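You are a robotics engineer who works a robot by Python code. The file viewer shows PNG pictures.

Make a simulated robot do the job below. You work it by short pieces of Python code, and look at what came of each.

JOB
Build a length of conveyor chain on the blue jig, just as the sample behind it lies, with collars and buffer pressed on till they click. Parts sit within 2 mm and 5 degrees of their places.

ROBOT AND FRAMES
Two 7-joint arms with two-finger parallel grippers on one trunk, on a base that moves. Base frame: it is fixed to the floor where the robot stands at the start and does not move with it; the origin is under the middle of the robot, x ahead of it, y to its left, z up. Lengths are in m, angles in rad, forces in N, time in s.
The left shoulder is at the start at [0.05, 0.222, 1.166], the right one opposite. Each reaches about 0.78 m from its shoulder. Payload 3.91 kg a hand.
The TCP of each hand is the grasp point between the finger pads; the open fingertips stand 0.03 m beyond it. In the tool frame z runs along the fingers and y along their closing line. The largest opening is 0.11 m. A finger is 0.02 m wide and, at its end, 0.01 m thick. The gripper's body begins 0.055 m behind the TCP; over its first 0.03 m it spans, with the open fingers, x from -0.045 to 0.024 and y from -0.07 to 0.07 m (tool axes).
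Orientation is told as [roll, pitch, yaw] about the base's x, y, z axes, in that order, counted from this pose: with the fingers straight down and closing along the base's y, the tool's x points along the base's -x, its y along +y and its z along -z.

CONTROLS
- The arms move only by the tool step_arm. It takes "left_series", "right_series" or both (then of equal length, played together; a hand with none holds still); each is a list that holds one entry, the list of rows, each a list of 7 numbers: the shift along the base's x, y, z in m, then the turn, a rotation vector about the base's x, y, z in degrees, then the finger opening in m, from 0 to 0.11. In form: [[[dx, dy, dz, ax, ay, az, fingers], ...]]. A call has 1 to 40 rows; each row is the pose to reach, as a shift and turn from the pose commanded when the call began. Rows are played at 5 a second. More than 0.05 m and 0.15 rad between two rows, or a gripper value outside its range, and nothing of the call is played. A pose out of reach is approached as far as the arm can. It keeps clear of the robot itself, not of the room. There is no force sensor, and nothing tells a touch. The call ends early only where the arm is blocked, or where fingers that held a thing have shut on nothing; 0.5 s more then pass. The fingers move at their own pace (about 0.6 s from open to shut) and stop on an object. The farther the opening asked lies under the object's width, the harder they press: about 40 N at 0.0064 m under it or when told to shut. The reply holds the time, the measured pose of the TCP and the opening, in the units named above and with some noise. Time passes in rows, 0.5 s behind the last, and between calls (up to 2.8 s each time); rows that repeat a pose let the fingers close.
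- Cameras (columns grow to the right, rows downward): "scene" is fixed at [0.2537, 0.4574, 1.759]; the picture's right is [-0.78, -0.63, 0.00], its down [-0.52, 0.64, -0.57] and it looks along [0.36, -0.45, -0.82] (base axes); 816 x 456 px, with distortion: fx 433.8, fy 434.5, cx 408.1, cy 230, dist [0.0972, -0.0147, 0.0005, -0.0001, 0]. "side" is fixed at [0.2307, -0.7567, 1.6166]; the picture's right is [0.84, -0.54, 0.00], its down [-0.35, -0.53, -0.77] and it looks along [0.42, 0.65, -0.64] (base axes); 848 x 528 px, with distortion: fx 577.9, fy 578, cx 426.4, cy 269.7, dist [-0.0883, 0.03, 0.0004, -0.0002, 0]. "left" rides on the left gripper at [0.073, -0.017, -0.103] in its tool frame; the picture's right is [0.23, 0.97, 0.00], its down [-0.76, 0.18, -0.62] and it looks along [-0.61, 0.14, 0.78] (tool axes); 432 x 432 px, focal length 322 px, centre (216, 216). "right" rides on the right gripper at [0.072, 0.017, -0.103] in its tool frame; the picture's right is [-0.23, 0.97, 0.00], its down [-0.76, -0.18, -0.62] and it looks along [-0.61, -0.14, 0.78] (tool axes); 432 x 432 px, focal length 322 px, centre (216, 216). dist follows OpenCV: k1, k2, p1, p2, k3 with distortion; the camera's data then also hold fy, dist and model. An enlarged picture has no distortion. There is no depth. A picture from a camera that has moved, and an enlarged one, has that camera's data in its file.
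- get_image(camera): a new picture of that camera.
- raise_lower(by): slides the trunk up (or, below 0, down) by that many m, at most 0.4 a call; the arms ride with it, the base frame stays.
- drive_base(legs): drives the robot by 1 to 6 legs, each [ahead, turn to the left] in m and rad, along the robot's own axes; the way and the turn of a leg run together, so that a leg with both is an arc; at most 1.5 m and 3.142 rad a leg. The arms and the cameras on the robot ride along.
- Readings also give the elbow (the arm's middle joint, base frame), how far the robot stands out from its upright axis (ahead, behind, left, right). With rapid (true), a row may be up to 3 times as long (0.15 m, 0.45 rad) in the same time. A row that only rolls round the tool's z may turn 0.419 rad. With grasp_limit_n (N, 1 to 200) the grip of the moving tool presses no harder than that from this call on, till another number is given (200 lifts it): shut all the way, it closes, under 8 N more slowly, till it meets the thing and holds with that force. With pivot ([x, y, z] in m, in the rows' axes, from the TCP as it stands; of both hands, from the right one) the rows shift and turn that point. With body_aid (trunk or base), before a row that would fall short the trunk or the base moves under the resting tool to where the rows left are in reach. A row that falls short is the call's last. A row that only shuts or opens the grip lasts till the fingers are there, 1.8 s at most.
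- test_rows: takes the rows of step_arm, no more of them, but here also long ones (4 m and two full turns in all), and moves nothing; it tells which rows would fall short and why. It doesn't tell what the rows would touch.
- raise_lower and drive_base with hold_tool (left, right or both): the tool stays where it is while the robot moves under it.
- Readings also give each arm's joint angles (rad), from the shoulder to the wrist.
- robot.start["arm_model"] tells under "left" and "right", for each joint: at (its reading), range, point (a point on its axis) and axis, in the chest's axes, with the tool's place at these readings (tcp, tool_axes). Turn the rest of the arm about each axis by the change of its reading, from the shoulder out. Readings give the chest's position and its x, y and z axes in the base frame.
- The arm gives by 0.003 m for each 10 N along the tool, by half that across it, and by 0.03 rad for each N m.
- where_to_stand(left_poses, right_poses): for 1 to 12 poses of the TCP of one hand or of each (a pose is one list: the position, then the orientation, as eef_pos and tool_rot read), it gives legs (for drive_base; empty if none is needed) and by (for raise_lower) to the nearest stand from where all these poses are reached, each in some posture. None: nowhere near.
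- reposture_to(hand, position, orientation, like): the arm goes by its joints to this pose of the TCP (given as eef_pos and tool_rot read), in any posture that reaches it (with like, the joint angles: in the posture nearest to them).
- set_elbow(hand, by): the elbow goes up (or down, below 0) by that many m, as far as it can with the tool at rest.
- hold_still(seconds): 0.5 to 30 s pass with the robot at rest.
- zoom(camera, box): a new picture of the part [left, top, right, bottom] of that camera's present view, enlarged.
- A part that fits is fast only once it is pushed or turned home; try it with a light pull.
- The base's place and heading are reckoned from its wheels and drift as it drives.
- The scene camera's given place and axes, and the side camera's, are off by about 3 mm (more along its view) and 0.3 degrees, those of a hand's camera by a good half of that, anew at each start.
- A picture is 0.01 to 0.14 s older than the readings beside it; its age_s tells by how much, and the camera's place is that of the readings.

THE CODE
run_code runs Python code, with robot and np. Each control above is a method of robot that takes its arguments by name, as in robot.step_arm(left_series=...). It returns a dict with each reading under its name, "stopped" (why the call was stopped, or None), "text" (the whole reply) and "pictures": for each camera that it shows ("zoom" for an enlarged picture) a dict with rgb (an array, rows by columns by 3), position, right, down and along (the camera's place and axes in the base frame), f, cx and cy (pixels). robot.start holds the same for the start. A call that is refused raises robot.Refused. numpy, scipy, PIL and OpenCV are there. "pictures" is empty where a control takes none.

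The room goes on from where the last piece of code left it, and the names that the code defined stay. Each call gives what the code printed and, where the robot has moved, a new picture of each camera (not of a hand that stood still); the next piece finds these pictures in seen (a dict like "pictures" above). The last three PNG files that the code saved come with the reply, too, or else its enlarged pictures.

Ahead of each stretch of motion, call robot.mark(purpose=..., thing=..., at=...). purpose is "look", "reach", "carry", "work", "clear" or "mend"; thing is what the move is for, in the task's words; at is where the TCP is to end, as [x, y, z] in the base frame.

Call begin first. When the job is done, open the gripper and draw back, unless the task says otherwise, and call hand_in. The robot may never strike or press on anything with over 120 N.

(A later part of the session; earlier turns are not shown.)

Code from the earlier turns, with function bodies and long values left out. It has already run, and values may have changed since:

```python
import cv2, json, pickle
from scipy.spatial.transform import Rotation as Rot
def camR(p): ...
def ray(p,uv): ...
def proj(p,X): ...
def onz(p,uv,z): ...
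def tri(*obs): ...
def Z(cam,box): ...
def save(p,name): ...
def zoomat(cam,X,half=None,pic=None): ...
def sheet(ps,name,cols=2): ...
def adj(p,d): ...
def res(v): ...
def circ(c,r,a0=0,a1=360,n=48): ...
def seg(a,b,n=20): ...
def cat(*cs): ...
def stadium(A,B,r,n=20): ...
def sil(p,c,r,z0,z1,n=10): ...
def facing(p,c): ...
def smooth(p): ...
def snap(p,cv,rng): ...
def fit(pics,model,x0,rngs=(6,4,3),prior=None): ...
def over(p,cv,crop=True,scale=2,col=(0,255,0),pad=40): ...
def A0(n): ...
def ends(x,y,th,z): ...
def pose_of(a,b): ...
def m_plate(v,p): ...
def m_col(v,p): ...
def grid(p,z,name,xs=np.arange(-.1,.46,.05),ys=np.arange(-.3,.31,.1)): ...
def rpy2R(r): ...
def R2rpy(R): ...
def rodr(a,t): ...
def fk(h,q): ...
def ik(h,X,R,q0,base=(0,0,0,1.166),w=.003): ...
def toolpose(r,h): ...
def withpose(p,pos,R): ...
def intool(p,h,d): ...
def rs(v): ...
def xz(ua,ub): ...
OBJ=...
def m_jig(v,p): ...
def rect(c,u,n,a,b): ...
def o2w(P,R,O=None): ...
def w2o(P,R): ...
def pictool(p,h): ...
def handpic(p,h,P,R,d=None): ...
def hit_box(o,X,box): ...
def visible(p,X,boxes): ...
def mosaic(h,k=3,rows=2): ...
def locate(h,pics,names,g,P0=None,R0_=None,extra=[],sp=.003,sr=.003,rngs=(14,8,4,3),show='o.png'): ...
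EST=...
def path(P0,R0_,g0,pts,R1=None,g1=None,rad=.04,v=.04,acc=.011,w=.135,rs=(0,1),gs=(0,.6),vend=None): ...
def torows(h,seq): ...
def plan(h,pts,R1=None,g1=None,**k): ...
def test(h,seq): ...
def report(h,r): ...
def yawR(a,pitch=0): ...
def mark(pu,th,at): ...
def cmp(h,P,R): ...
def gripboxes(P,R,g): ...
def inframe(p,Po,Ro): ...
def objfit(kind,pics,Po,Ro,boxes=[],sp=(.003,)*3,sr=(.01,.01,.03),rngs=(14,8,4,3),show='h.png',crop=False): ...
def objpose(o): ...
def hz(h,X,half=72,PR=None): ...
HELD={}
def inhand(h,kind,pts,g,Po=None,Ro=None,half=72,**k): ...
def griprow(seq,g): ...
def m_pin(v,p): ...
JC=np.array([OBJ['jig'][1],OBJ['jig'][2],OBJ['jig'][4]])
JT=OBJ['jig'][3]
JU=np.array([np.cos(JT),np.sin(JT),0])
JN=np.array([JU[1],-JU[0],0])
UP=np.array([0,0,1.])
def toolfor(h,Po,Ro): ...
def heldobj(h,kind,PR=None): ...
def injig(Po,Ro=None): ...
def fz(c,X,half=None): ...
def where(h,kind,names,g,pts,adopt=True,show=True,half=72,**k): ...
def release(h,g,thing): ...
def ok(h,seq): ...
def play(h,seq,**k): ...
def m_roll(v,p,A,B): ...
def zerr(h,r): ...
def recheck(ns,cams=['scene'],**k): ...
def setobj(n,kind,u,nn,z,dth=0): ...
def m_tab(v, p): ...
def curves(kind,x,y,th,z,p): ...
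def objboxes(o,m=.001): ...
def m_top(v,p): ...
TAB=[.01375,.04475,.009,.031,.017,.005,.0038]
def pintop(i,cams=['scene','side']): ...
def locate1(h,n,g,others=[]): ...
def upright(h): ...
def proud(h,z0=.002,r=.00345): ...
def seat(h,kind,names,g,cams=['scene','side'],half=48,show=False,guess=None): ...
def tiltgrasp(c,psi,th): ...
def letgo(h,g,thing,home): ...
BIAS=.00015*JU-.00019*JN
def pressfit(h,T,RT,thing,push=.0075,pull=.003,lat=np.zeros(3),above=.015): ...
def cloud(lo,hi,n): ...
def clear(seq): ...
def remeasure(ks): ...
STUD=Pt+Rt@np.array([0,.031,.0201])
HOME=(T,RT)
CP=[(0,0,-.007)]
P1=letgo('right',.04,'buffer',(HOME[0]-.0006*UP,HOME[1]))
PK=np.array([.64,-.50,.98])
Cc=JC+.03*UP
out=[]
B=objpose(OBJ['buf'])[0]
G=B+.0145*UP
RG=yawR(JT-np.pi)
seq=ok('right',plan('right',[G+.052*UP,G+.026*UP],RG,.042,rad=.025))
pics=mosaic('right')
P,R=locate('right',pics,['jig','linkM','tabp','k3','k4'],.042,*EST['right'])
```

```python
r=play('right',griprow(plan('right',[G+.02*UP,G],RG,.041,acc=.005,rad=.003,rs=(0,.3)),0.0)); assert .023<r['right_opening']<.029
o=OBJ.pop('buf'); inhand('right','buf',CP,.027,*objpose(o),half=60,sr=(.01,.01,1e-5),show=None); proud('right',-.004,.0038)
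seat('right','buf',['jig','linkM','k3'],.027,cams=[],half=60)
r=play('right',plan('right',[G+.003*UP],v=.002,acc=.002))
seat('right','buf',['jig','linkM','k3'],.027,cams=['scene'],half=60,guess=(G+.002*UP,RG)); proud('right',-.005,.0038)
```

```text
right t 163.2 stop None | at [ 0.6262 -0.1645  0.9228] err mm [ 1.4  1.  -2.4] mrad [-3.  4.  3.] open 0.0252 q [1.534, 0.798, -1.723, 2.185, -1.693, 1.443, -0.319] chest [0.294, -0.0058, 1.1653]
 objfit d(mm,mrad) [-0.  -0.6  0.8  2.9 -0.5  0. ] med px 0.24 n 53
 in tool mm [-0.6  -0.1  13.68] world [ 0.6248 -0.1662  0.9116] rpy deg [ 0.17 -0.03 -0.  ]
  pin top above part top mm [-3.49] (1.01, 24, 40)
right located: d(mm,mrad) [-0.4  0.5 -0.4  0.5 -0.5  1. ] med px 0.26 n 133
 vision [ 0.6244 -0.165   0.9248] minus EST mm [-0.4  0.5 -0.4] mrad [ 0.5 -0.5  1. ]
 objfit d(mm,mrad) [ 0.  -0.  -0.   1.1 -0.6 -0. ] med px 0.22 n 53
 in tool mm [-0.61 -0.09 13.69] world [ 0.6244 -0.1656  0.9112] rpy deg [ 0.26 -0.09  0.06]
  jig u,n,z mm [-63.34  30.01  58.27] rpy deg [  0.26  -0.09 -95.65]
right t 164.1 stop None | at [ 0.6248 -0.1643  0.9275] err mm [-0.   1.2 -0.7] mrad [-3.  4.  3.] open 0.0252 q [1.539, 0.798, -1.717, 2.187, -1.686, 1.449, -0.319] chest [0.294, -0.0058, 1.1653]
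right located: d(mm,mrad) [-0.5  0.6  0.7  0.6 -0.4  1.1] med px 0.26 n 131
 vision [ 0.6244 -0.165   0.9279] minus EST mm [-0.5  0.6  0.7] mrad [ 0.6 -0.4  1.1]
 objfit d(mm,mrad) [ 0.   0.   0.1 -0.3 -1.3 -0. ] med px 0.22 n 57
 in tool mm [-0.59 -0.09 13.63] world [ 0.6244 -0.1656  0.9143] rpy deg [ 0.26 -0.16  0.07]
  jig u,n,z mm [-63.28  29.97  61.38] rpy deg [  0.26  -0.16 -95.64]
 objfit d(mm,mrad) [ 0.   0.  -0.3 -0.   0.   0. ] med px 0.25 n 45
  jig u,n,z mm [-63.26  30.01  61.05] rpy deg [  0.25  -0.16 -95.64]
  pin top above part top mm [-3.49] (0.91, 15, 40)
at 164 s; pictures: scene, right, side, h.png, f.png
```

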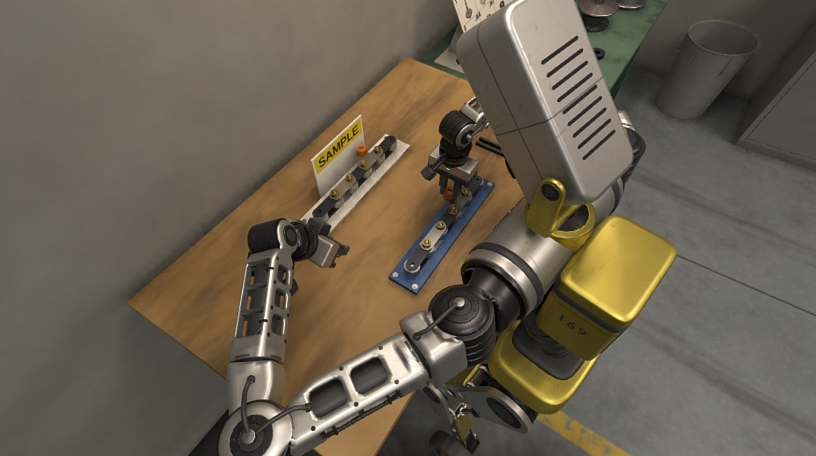

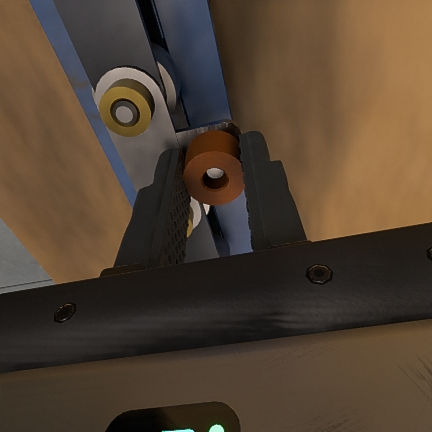

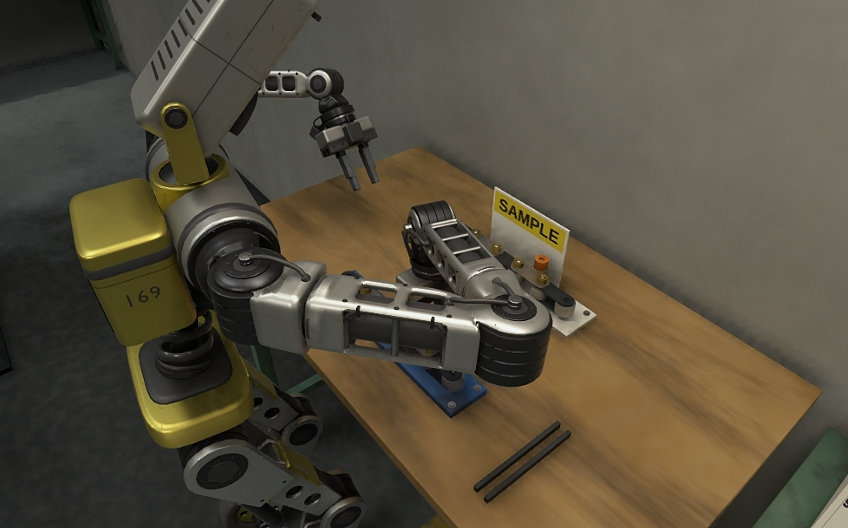

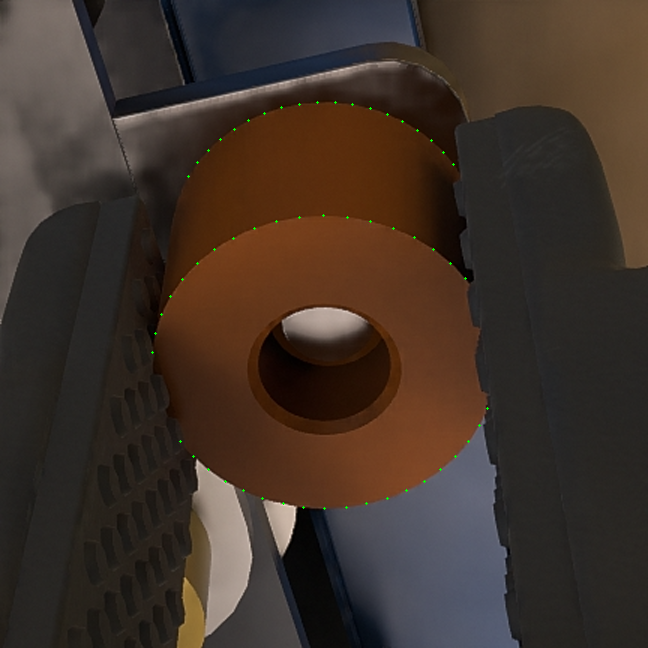

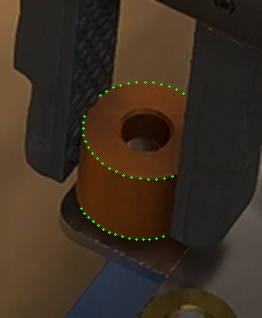

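```python
r=play('right',plan('right',[G+.021*UP+.0003*JN],v=.006,acc=.003))
Po,Ro=objpose(OBJ['tabp']); Po,Ro=objfit('tabp',[fz('scene',Po)],Po,Ro,objboxes(OBJ['k3'])+objboxes(OBJ['k4'])+gripboxes(*EST['right'],.027)+objboxes(heldobj('right','buf')),sp=(.002,.002,.0001),sr=(.001,.001,.03),rngs=(4,3),show=None); injig(Po,Ro)
OBJ['tabp'][1:4]=[*(Po+BIAS)[:2],np.arctan2(Ro[1,0],Ro[0,0])]
OBJ['k3'][1:3]=list((pintop(2,['scene'])+BIAS)[:2])
Pt,Rt=objpose(OBJ['tabp']); STUD=Pt+Rt@np.array([0,.031,.0201]); injig(STUD)
Po,Ro=where('right','buf',['jig','tabp','k3'],.027,CP,half=60,sr=(.005,.005,1e-5))
injig(*objfit('buf',[fz('scene',Po)],Po,Ro,gripboxes(*EST['right'],.027),sp=(.003,.003,.0001),sr=(.003,.003,1e-5),rngs=(4,3),crop=True,show='f.png'))
```

```text
right t 165.4 stop None | at [ 0.6251 -0.1645  0.945 ] err mm [-0.   1.  -1.2] mrad [-3.  4.  3.] open 0.0252 q [1.573, 0.803, -1.688, 2.196, -1.635, 1.48, -0.321] chest [0.294, -0.0058, 1.1653]
 objfit d(mm,mrad) [ 0.  -0.1  0.   0.   0.   3. ] med px 0.25 n 88
  jig u,n,z mm [-63.31  -0.49  36.5 ] rpy deg [  -0.     0.  -179.7]
pin 3 (0.29, 51, 62)  jig u,n,z mm [-31.83   0.06  49.7 ]
  jig u,n,z mm [-62.99  30.32  56.6 ]
right located: d(mm,mrad) [-0.6  0.4 -1.   1.2  2.   1.4] med px 0.29 n 173
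 vision [ 0.6246 -0.1652  0.9452] minus EST mm [-0.6  0.4 -1. ] mrad [1.2 2.  1.4]
 objfit d(mm,mrad) [-0.  -0.1 -0.2 -0.8  0.2  0. ] med px 0.22 n 57
 in tool mm [-0.68 -0.11 13.8 ] world [ 0.6245 -0.1658  0.9314] rpy deg [ 0.24 -0.01  0.08]
  jig u,n,z mm [-63.57  30.1   78.5 ] rpy deg [  0.24  -0.01 -95.63]
 objfit d(mm,mrad) [ 0.2  0.2 -0.  -0.1 -0.  -0. ] med px 0.24 n 44
  jig u,n,z mm [-63.35  30.36  78.5 ] rpy deg [  0.24  -0.01 -95.63]
at 165 s; pictures: scene, right, side, o.png, h.png, f.png
```

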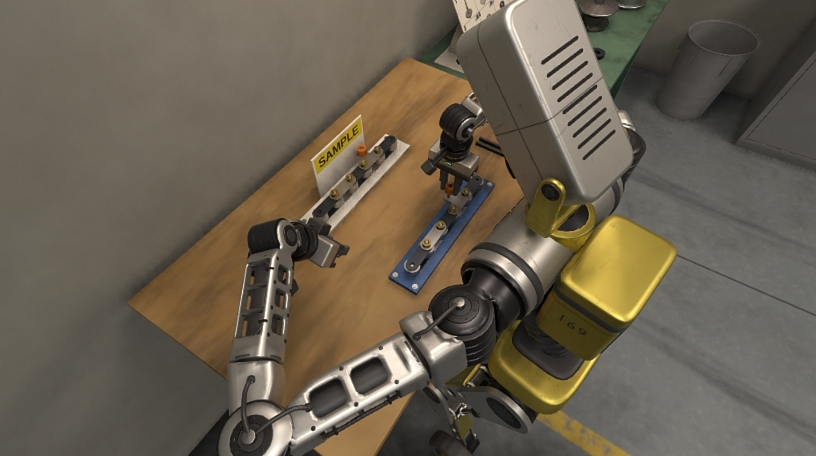

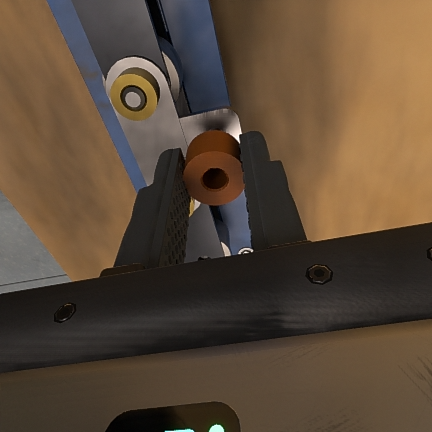

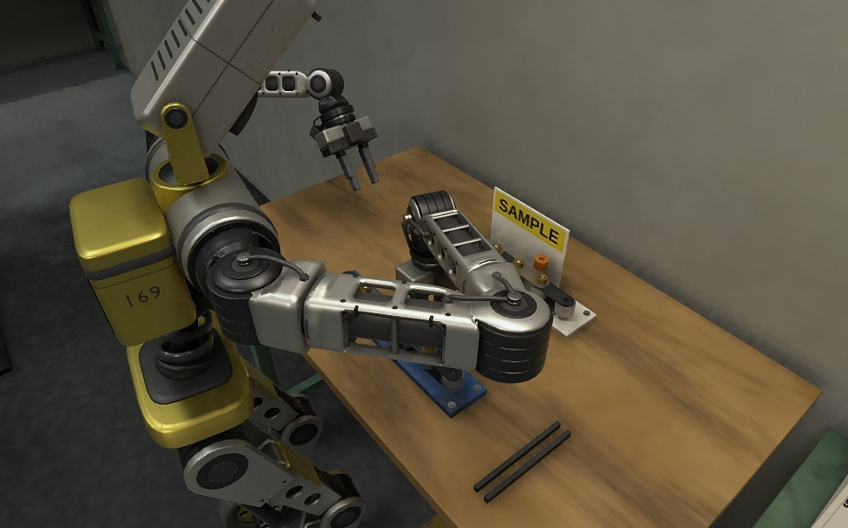

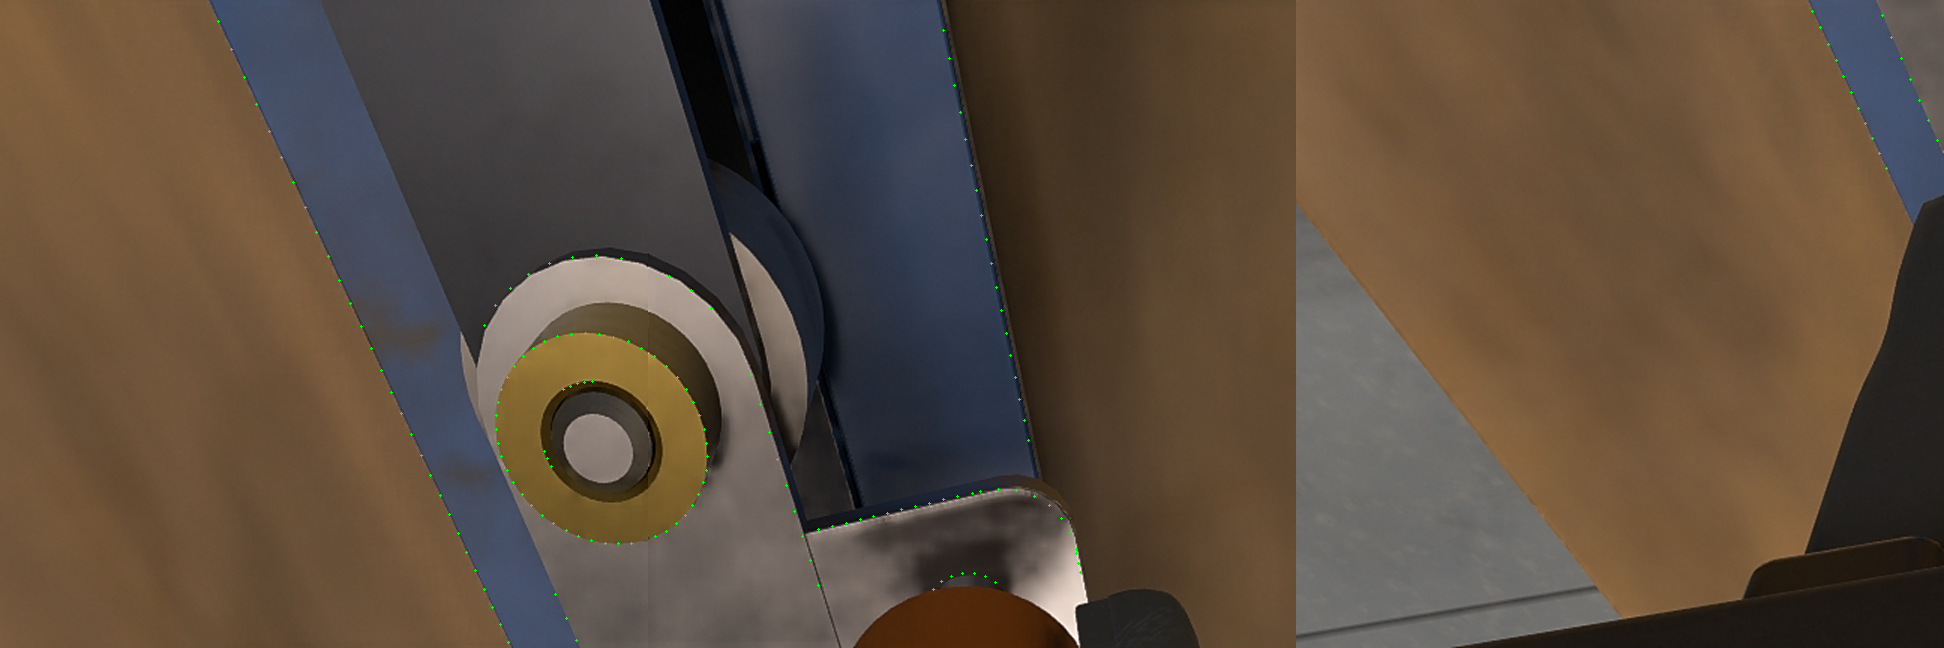

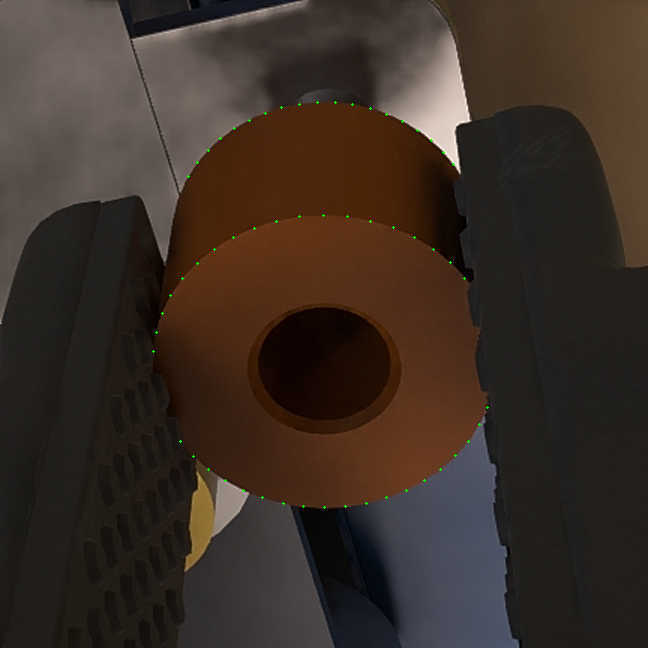

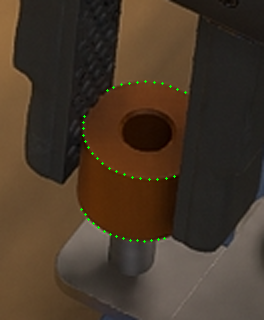

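```python
def studdepth(h='right',z0=-.0035):
    P,R=EST[h]; Po,Ro=P+R@HELD[h][0],R@HELD[h][1]; p=inframe(handpic(hz(h,Po,48),h,P,R),Po,Ro); f=facing(p,[0,0])
    x,q=fit([p],lambda v,p:circ([0,0,v[0]],.0038,f+90,f+270,30),[z0],rngs=(12,6,3)); print('  stud top vs buffer top mm',(x*1000).round(2),q); return x[0]
T,RT=toolfor('right',STUD+.0003*JN-.0001*JU,upright('right')); HOME=(T,RT)
mark('work','buffer',T)
r=play('right',plan('right',[T+.019*UP,T-.001*UP],RT,v=.004,acc=.002,rad=.002,rs=(0,.25))); assert zerr('right',r)<.0045
seat('right','buf',['jig','k3'],.027,cams=[],half=60,guess=(T+.0005*UP,RT)); studdepth()
seq=plan('right',[T-.008*UP],v=.003,acc=.002); r=play('right',seq+[seq[-1]])
seat('right','buf',['jig','k3'],.027,cams=['scene'],half=60,guess=(T,RT)); studdepth()
```

```text
right t 167.3 stop None | at [ 0.626  -0.1631  0.9232] err mm [1.  1.5 0.9] mrad [-0. -0.  2.] open 0.0252 q [1.527, 0.796, -1.717, 2.182, -1.698, 1.447, -0.321] chest [0.2939, -0.0057, 1.1653]
right located: d(mm,mrad) [ 0.3  0.   0.3  0.6 -0.3  1.6] med px 0.2 n 107
 vision [ 0.6253 -0.1646  0.9241] minus EST mm [0.3 0.  0.3] mrad [ 0.6 -0.3  1.6]
 objfit d(mm,mrad) [ 0.   0.   0.   0.5 -0.6 -0. ] med px 0.19 n 57
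 in tool mm [-0.67 -0.11 13.78] world [ 0.6253 -0.1653  0.9103] rpy deg [ 0.06 -0.06  0.17]
  jig u,n,z mm [-63.08  30.93  57.42] rpy deg [  0.06  -0.06 -95.54]
  stud top vs buffer top mm [-3.83] (0.25, 30, 30)
right t 168.4 stop None | at [ 0.6266 -0.1638  0.9222] err mm [1.6 0.7 6.9] mrad [-0.  3. -0.] open 0.0252 q [1.522, 0.792, -1.717, 2.175, -1.696, 1.447, -0.323] chest [0.2928, -0.0066, 1.1661]
right located: d(mm,mrad) [ 0.3  0.2 -0.2  0.1  1.5  0.4] med px 0.23 n 104
 vision [ 0.6254 -0.1644  0.9231] minus EST mm [ 0.3  0.2 -0.2] mrad [0.1 1.5 0.4]
 objfit d(mm,mrad) [ 0.1 -0.1  0.2 -0.8  5.   0. ] med px 0.23 n 58
 in tool mm [-0.76 -0.04 13.61] world [ 0.6254 -0.1652  0.9095] rpy deg [-0.01  0.33  0.1 ]
  jig u,n,z mm [-63.03  31.02  56.58] rpy deg [ -0.01   0.33 -95.6 ]
 objfit d(mm,mrad) [ 0.   0.  -0.2 -0.   0.1  0. ] med px 0.25 n 44
  jig u,n,z mm [-63.03  31.03  56.4 ] rpy deg [ -0.01   0.34 -95.6 ]
  stud top vs buffer top mm [-2.99] (0.26, 30, 30)
at 168 s; pictures: scene, right, side, h.png, f.png
```

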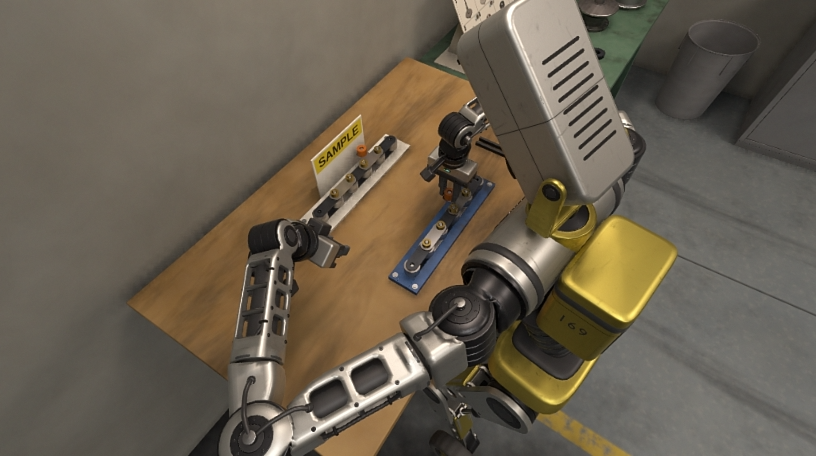

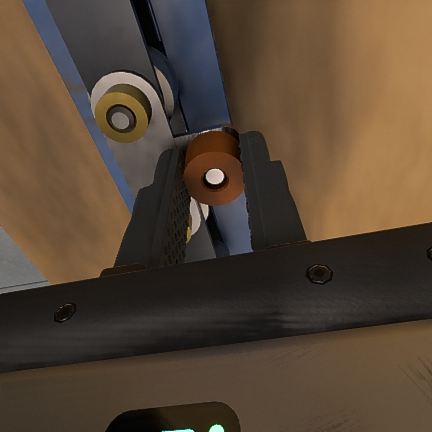

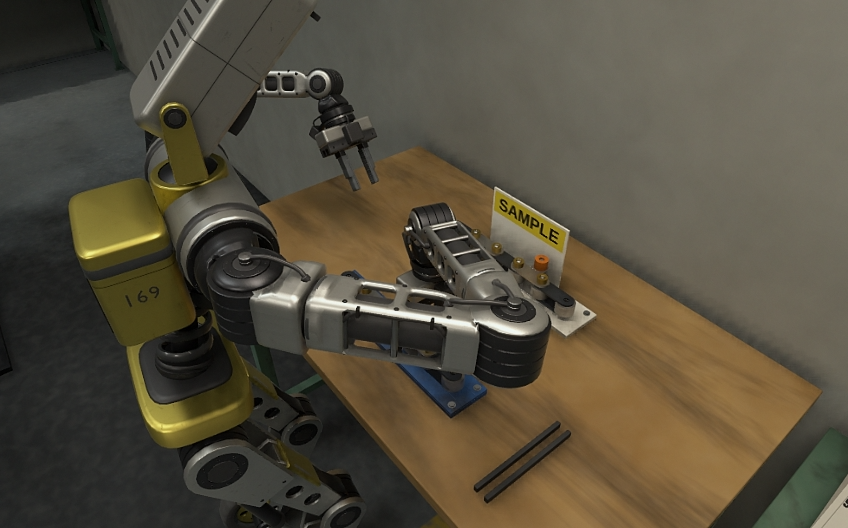

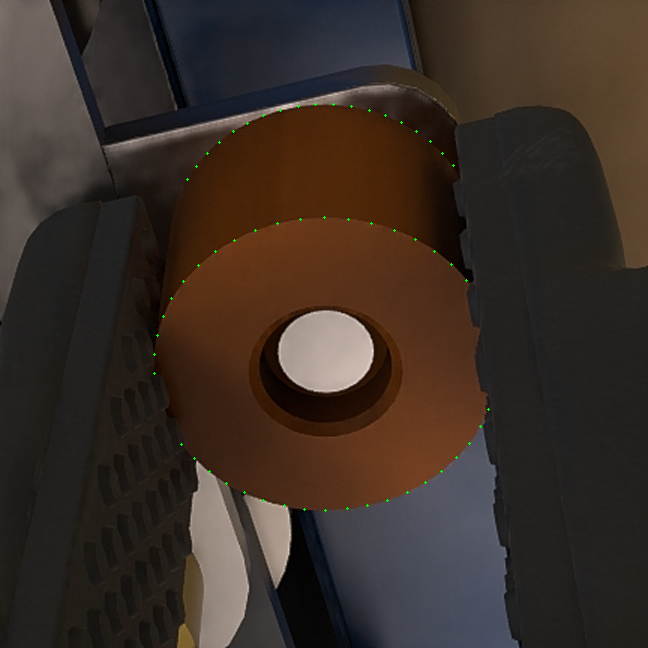

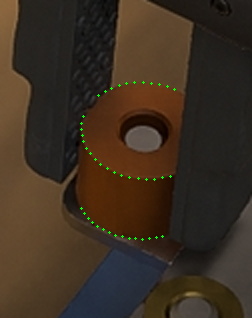

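```python
seq=plan('right',[T+.0015*UP],v=.003,acc=.002); r=play('right',seq+[seq[-1]]*3)
seat('right','buf',['jig','k3'],.027,cams=['scene'],half=60,guess=(T+.0005*UP,RT)); studdepth()
```

```text
right t 170.1 stop None | at [ 0.6269 -0.1631  0.924 ] err mm [ 1.9  1.4 -0.8] mrad [ 2. -2.  1.] open 0.0252 q [1.553, 0.792, -1.745, 2.182, -1.689, 1.428, -0.316] chest [0.2933, -0.0062, 1.1656]
right located: d(mm,mrad) [ 0.8  0.1 -0.   0.9 -2.7  0.9] med px 0.25 n 106
 vision [ 0.6259 -0.1645  0.9238] minus EST mm [ 0.8  0.1 -0. ] mrad [ 0.9 -2.7  0.9]
 objfit d(mm,mrad) [-0.  -0.  -0.  -0.5  0.1  0. ] med px 0.24 n 56
 in tool mm [-0.76 -0.06 13.63] world [ 0.6259 -0.1653  0.9101] rpy deg [0.01 0.1  0.13]
  jig u,n,z mm [-63.16  31.53  57.26] rpy deg [  0.01   0.1  -95.57]
 objfit d(mm,mrad) [-0.  -0.  -0.2 -0.   0.1  0. ] med px 0.24 n 44
  jig u,n,z mm [-63.16  31.51  57.02] rpy deg [  0.01   0.1  -95.57]
  stud top vs buffer top mm [-2.97] (0.26, 30, 30)
at 170 s; pictures: scene, side, h.png, f.png
```

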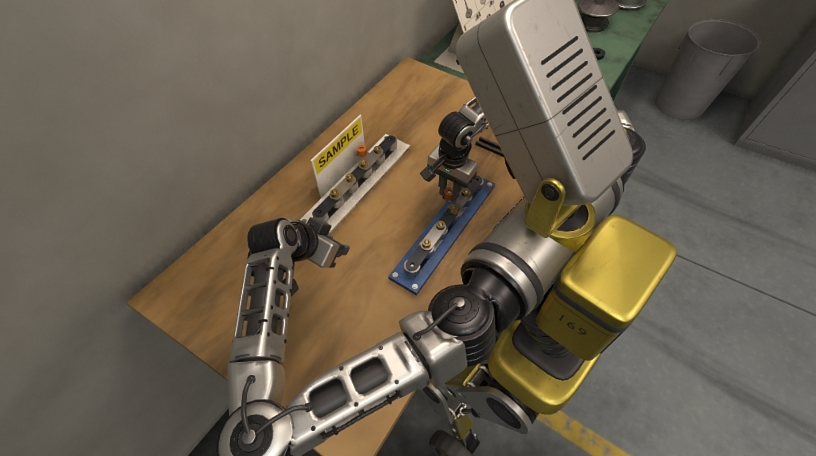

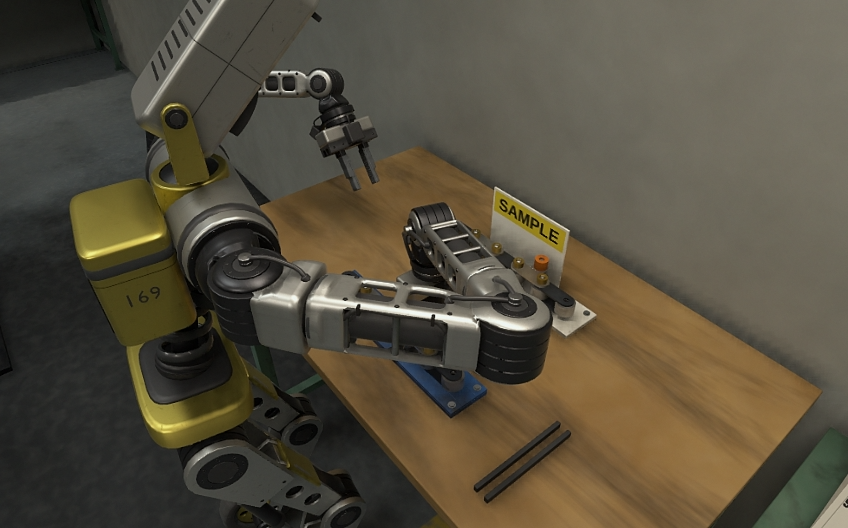

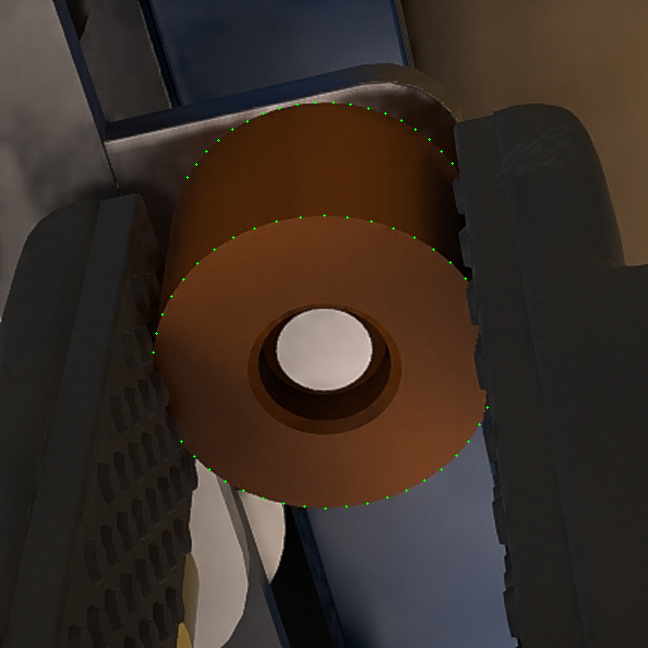

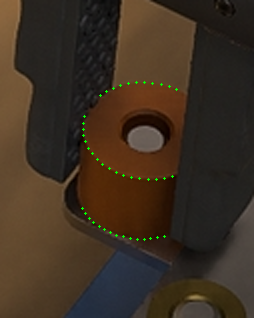

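```python
P1=T-.0003*JN+.0001*UP; mark('clear','buffer',P1+.04*UP); play('right',[(P1,RT,0.),(P1,RT,.04)])
seat('right','buf',['jig','k3'],.04,cams=['scene'],half=60); studdepth()
```

```text
right t 170.8 stop None | at [ 0.6271 -0.1629  0.9244] err mm [2.4 1.7 1. ] mrad [ 2. -3.  2.] open 0.0403 q [1.553, 0.792, -1.745, 2.182, -1.691, 1.428, -0.316] chest [0.2931, -0.0061, 1.1657]
right located: d(mm,mrad) [ 1.3  0.3  0.7  0.7 -3.9  1.9] med px 0.23 n 119
 vision [ 0.6261 -0.1643  0.9241] minus EST mm [1.3 0.3 0.7] mrad [ 0.7 -3.9  1.9]
 objfit d(mm,mrad) [-0.2 -0.1 -0.7  0.2 -1.1  0. ] med px 0.24 n 68
 in tool mm [-0.88 -0.32 14.32] world [ 0.6258 -0.1653  0.9098] rpy deg [ 0.01 -0.04  0.19]
  jig u,n,z mm [-63.14  31.49  56.92] rpy deg [  0.01  -0.04 -95.52]
 objfit d(mm,mrad) [-0.  -0.  -0.2 -0.   0.1  0. ] med px 0.23 n 61
  jig u,n,z mm [-63.14  31.48  56.73] rpy deg [  0.01  -0.04 -95.52]
  stud top vs buffer top mm [-2.97] (0.25, 30, 30)
at 171 s; pictures: scene, right, side, h.png, f.png
```

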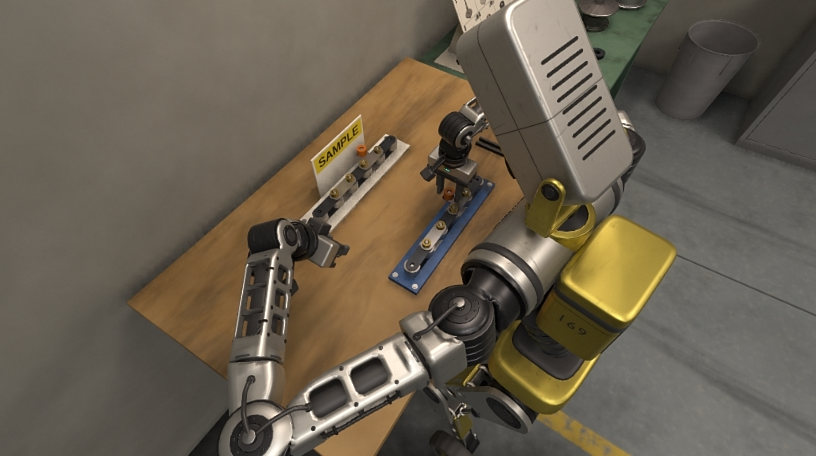

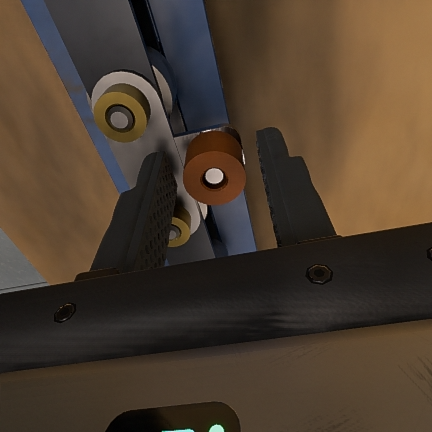

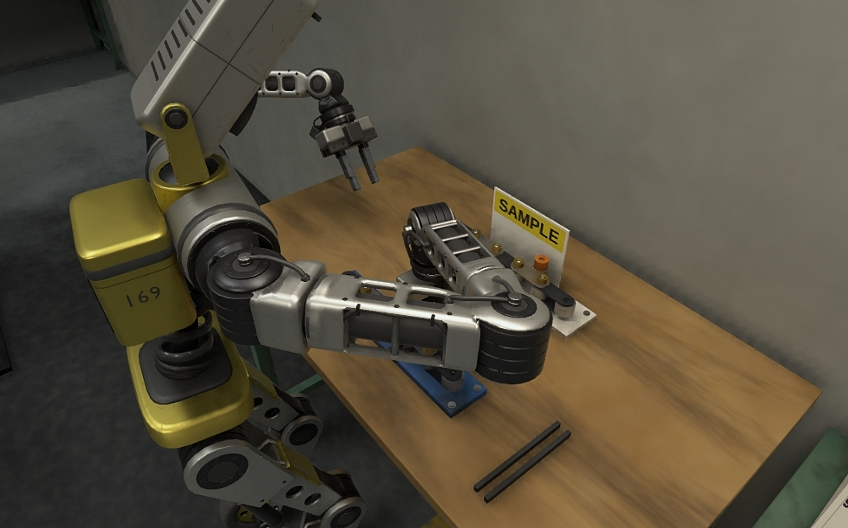

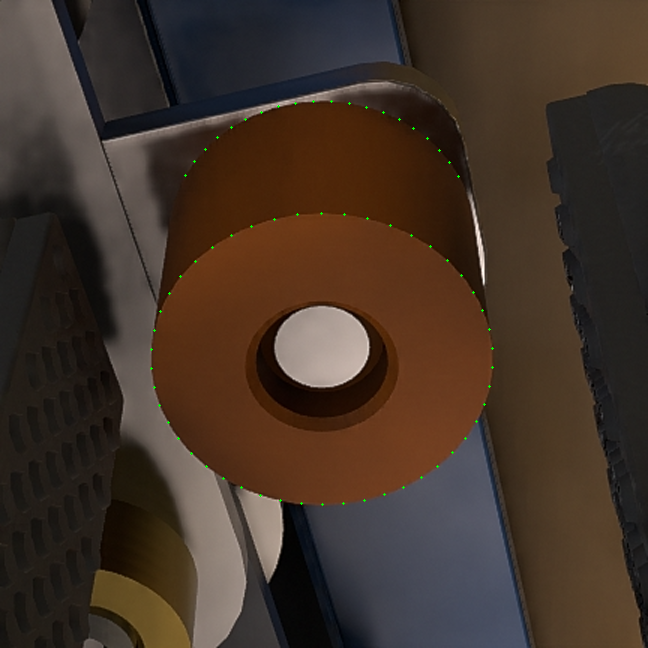

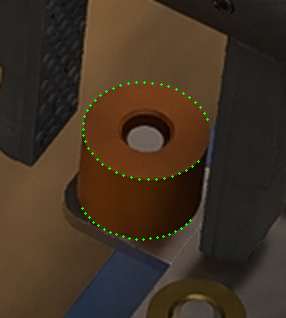

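```python
seq=ok('right',plan('right',[P1+.055*UP,PK],g1=.07,rad=.028,gs=(.2,.8)))
mark('clear','buffer',PK); play('right',seq)
out=[]
for name,X in [('mine',JC-.06314*JU+.0315*JN+.0568*UP),('sample',np.array([.9038,-.1373,.9094]))]:
    ps=[fz(c,X-.012*UP) for c in('scene','side')]
    top,q=fit(ps,lambda v,p:circ(v[:3],v[3]),[*X,.0135],rngs=(6,4,3))
    ms=lambda v,p:circ([top[0],top[1],v[0]],.0038,facing(p,top)+110,facing(p,top)+250,20)
    print(name,'stud depth',[((top[2]-fit([p],ms,[top[2]-.0035],rngs=(3,2))[0][0])*1000).round(2) for p in ps],end=''); injig(top[:3])
    if name=='mine': OBJ['buf']=['buf',top[0],top[1],0,top[2]]
    for p in ps:
        u,v=proj(p,X-.012*UP-.01*JN)[0].astype(int); out.append(cv2.resize(p['rgb'][v-110:v+110,u-120:u+120],None,fx=3,fy=3,interpolation=cv2.INTER_CUBIC))
sheet(out,'cmp.png')
for name,Xs in [('mine',[objpose(OBJ['k%d'%i])[0] for i in(1,2,3,4)]),('sample',np.array([[.8635,-.0464,.9004],[.8698,-.109,.9004],[.8761,-.1718,.9004]]))]:
    for i,X in enumerate(Xs):
        ps=[fz(c,X) for c in('scene','side')]
        c,q=fit(ps,lambda v,p:circ(v,.0105),X,rngs=(5,3)); t,q=fit(ps,lambda v,p:circ(v[:3],v[3],n=30),[*(c+.0018*UP),.00345],rngs=(2,2))
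        print(name,i+1,'pin minus collar mm',((t[:3]-c)*1000).round(2),end=''); injig(c)
        if name=='mine': OBJ['k%d'%(i+1)]=['col',c[0],c[1],0,c[2]]
setobj('tabp','tabp',-63.1,.4,36.55,-179.9)
for n in ['linkL','linkM','linkR','plate','tabp']:
    Po,Ro=objpose(OBJ[n]); print(n,end='')
    injig(*objfit(OBJ[n][0],[fz(c,Po) for c in('scene','side')],Po,Ro,sum([objboxes(o) for m,o in OBJ.items() if m!=n and o[4]>OBJ[n][4]+.001],[]),sp=(.002,)*3,sr=(.02,.02,.03),rngs=(5,3),show=None))
sheet([zoomat(c,JC+u*JU+.025*UP) for u in(.08,-.08) for c in('scene','side')],'e3.png')
```

```text
wrist dist 0.294..0.408 13 rows: every row is in reach
right t 173.9 stop None | at [ 0.643  -0.5001  0.9794] err mm [ 3.  -0.1 -0.6] mrad [ 0. -2.  2.] open 0.0695 q [1.583, 1.522, -1.567, 1.73, -1.573, 1.585, -1.508] chest [0.2932, -0.006, 1.1657]
mine stud depth [np.float64(2.7), np.float64(3.11)]  jig u,n,z mm [-63.1   31.22  56.68]
sample stud depth [np.float64(3.05), np.float64(3.08)]  jig u,n,z mm [-62.87 310.93  56.51]
mine 1 pin minus collar mm [-0.02  0.01  1.76]  jig u,n,z mm [94.76  0.26 48.01]
mine 2 pin minus collar mm [0.24 0.02 1.69]  jig u,n,z mm [31.69 -0.75 47.94]
mine 3 pin minus collar mm [0.08 0.01 1.73]  jig u,n,z mm [-31.64  -0.36  47.92]
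mine 4 pin minus collar mm [0.09 0.07 1.73]  jig u,n,z mm [-94.64  -0.07  47.89]
sample 1 pin minus collar mm [0.07 0.18 2.  ]  jig u,n,z mm [ 31.53 279.84  47.52]
sample 2 pin minus collar mm [0.35 0.02 1.9 ]  jig u,n,z mm [-31.38 279.89  47.61]
sample 3 pin minus collar mm [0.1  0.04 2.05]  jig u,n,z mm [-94.36 279.91  47.56]
linkL objfit d(mm,mrad) [ 0.1 -0.  -0.1  3.7  5.4  3.6] med px 0.43 n 188
  jig u,n,z mm [126.01   0.13  32.38] rpy deg [ 0.29 -0.24 -0.09]
linkM objfit d(mm,mrad) [ 0.3  0.  -1.1  0.8 -3.7 -1.5] med px 0.21 n 40
  jig u,n,z mm [ 0.33  0.23 31.49] rpy deg [-0.21 -0.02  0.2 ]
linkR objfit d(mm,mrad) [-0.1  0.  -0.2 -4.9 -4.5 -2.2] med px 0.29 n 191
  jig u,n,z mm [-125.7     0.15   32.37] rpy deg [-0.23  0.31  0.05]
plate objfit d(mm,mrad) [ 0.  -0.1 -0.   0.4 -2.9  2.8] med px 0.45 n 105
  jig u,n,z mm [63.33 -0.36 36.54] rpy deg [-0.17 -0.01  0.07]
tabp objfit d(mm,mrad) [ -0.   -0.   -0.1   4.4 -15.5   4.2] med px 0.4 n 118
  jig u,n,z mm [-63.15   0.37  36.48] rpy deg [   0.91    0.16 -179.66]
at 174 s; pictures: scene, right, side, cmp.png, e3.png
```

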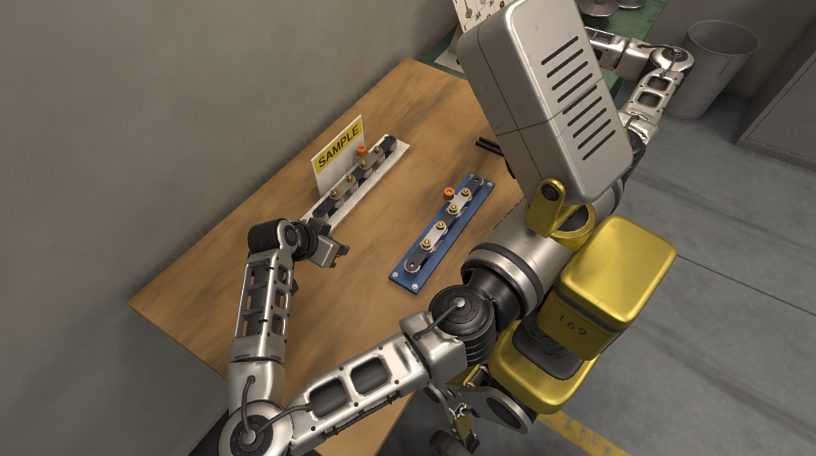

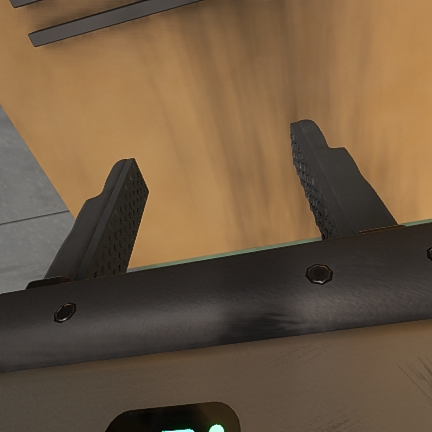

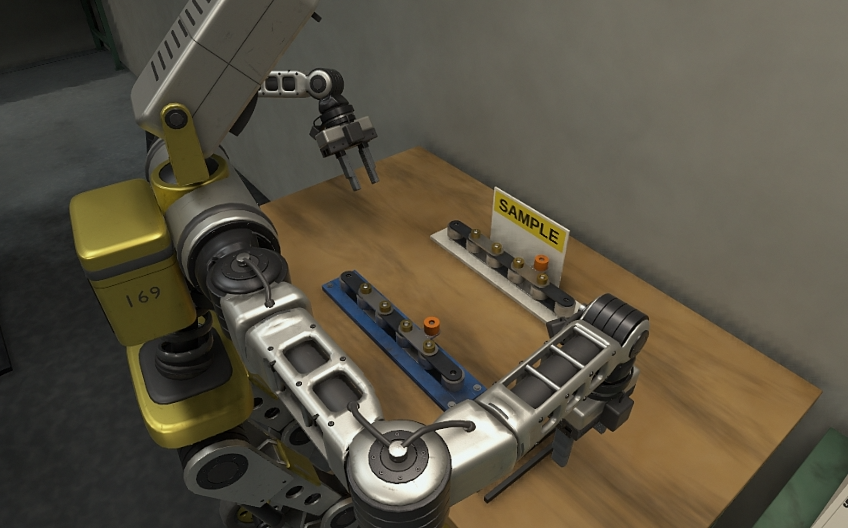

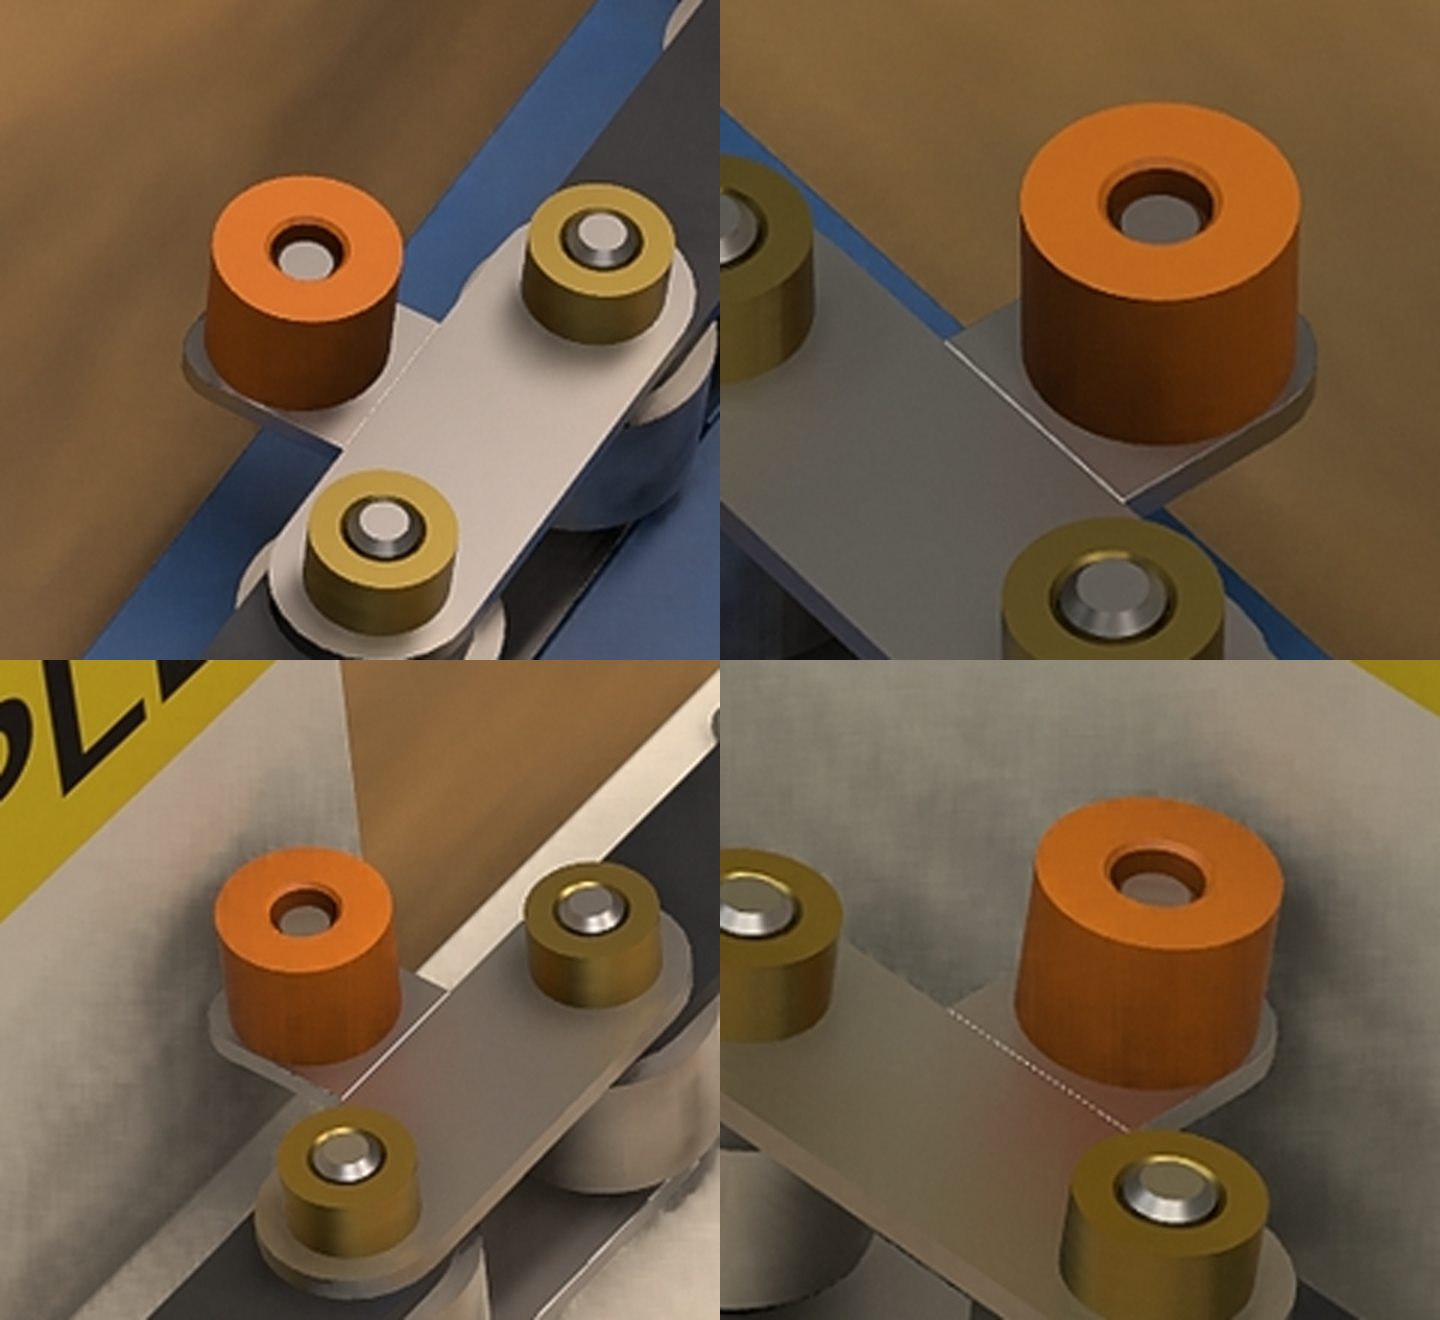

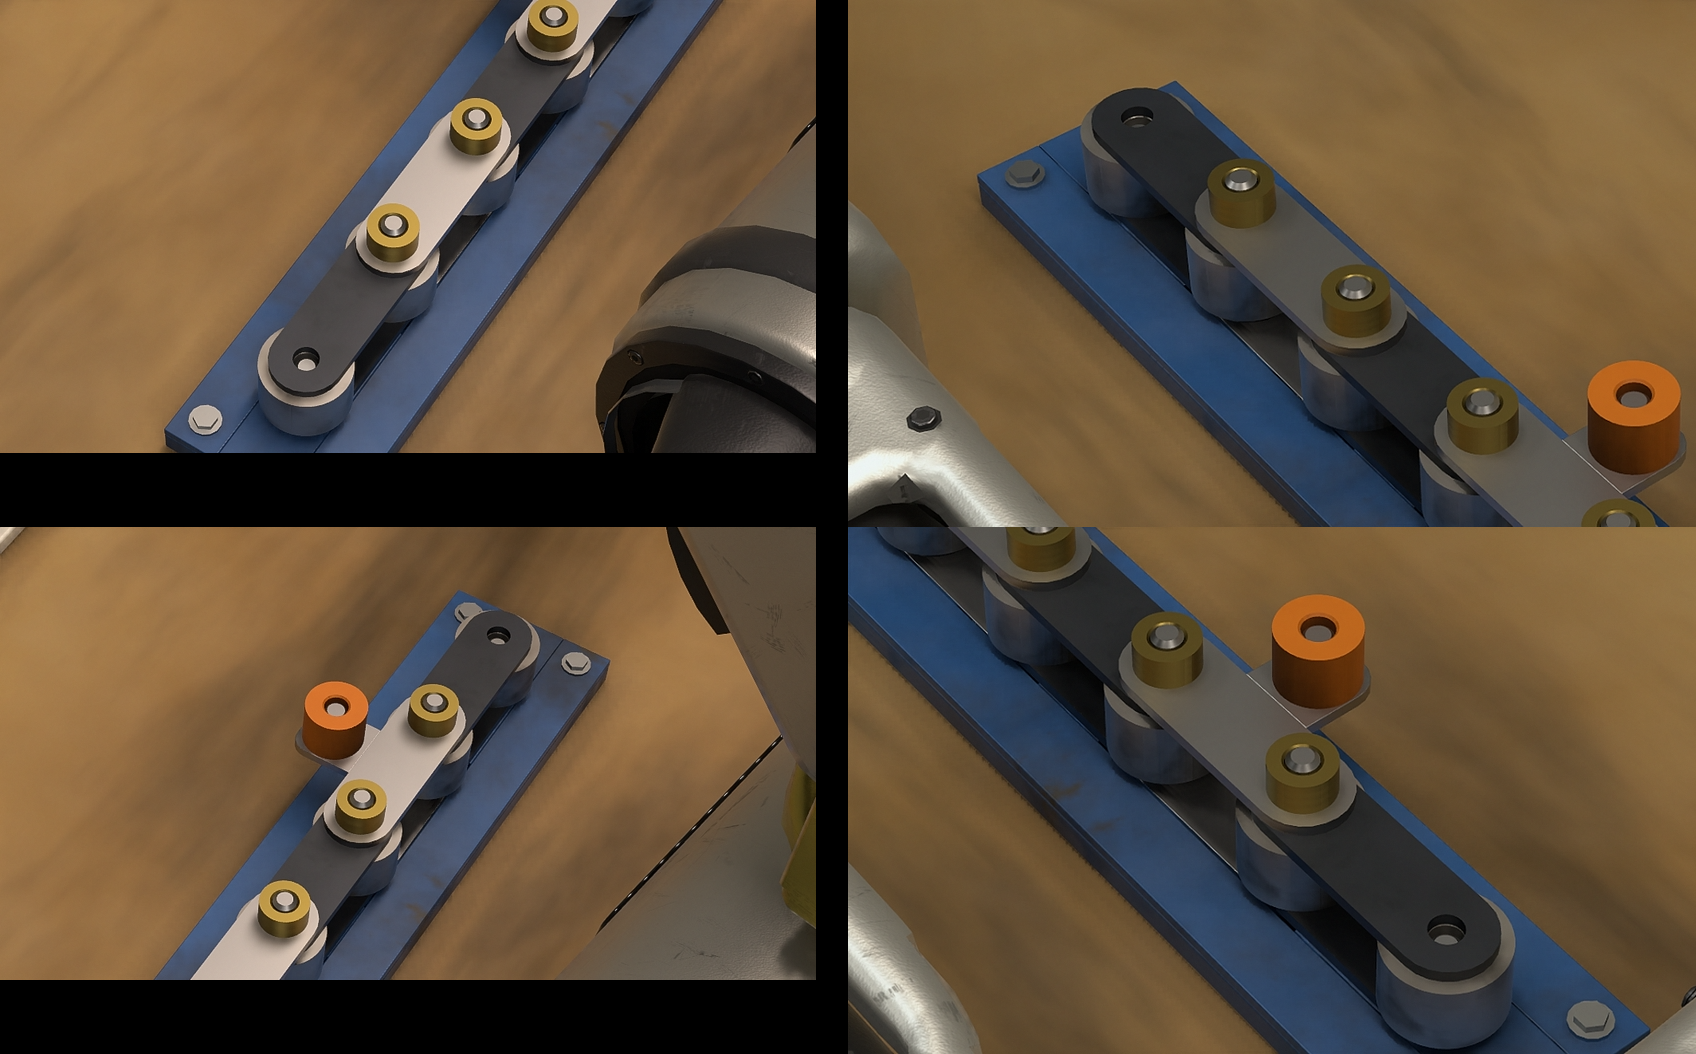

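Request:
hand_in()

```text
Handed in.
```

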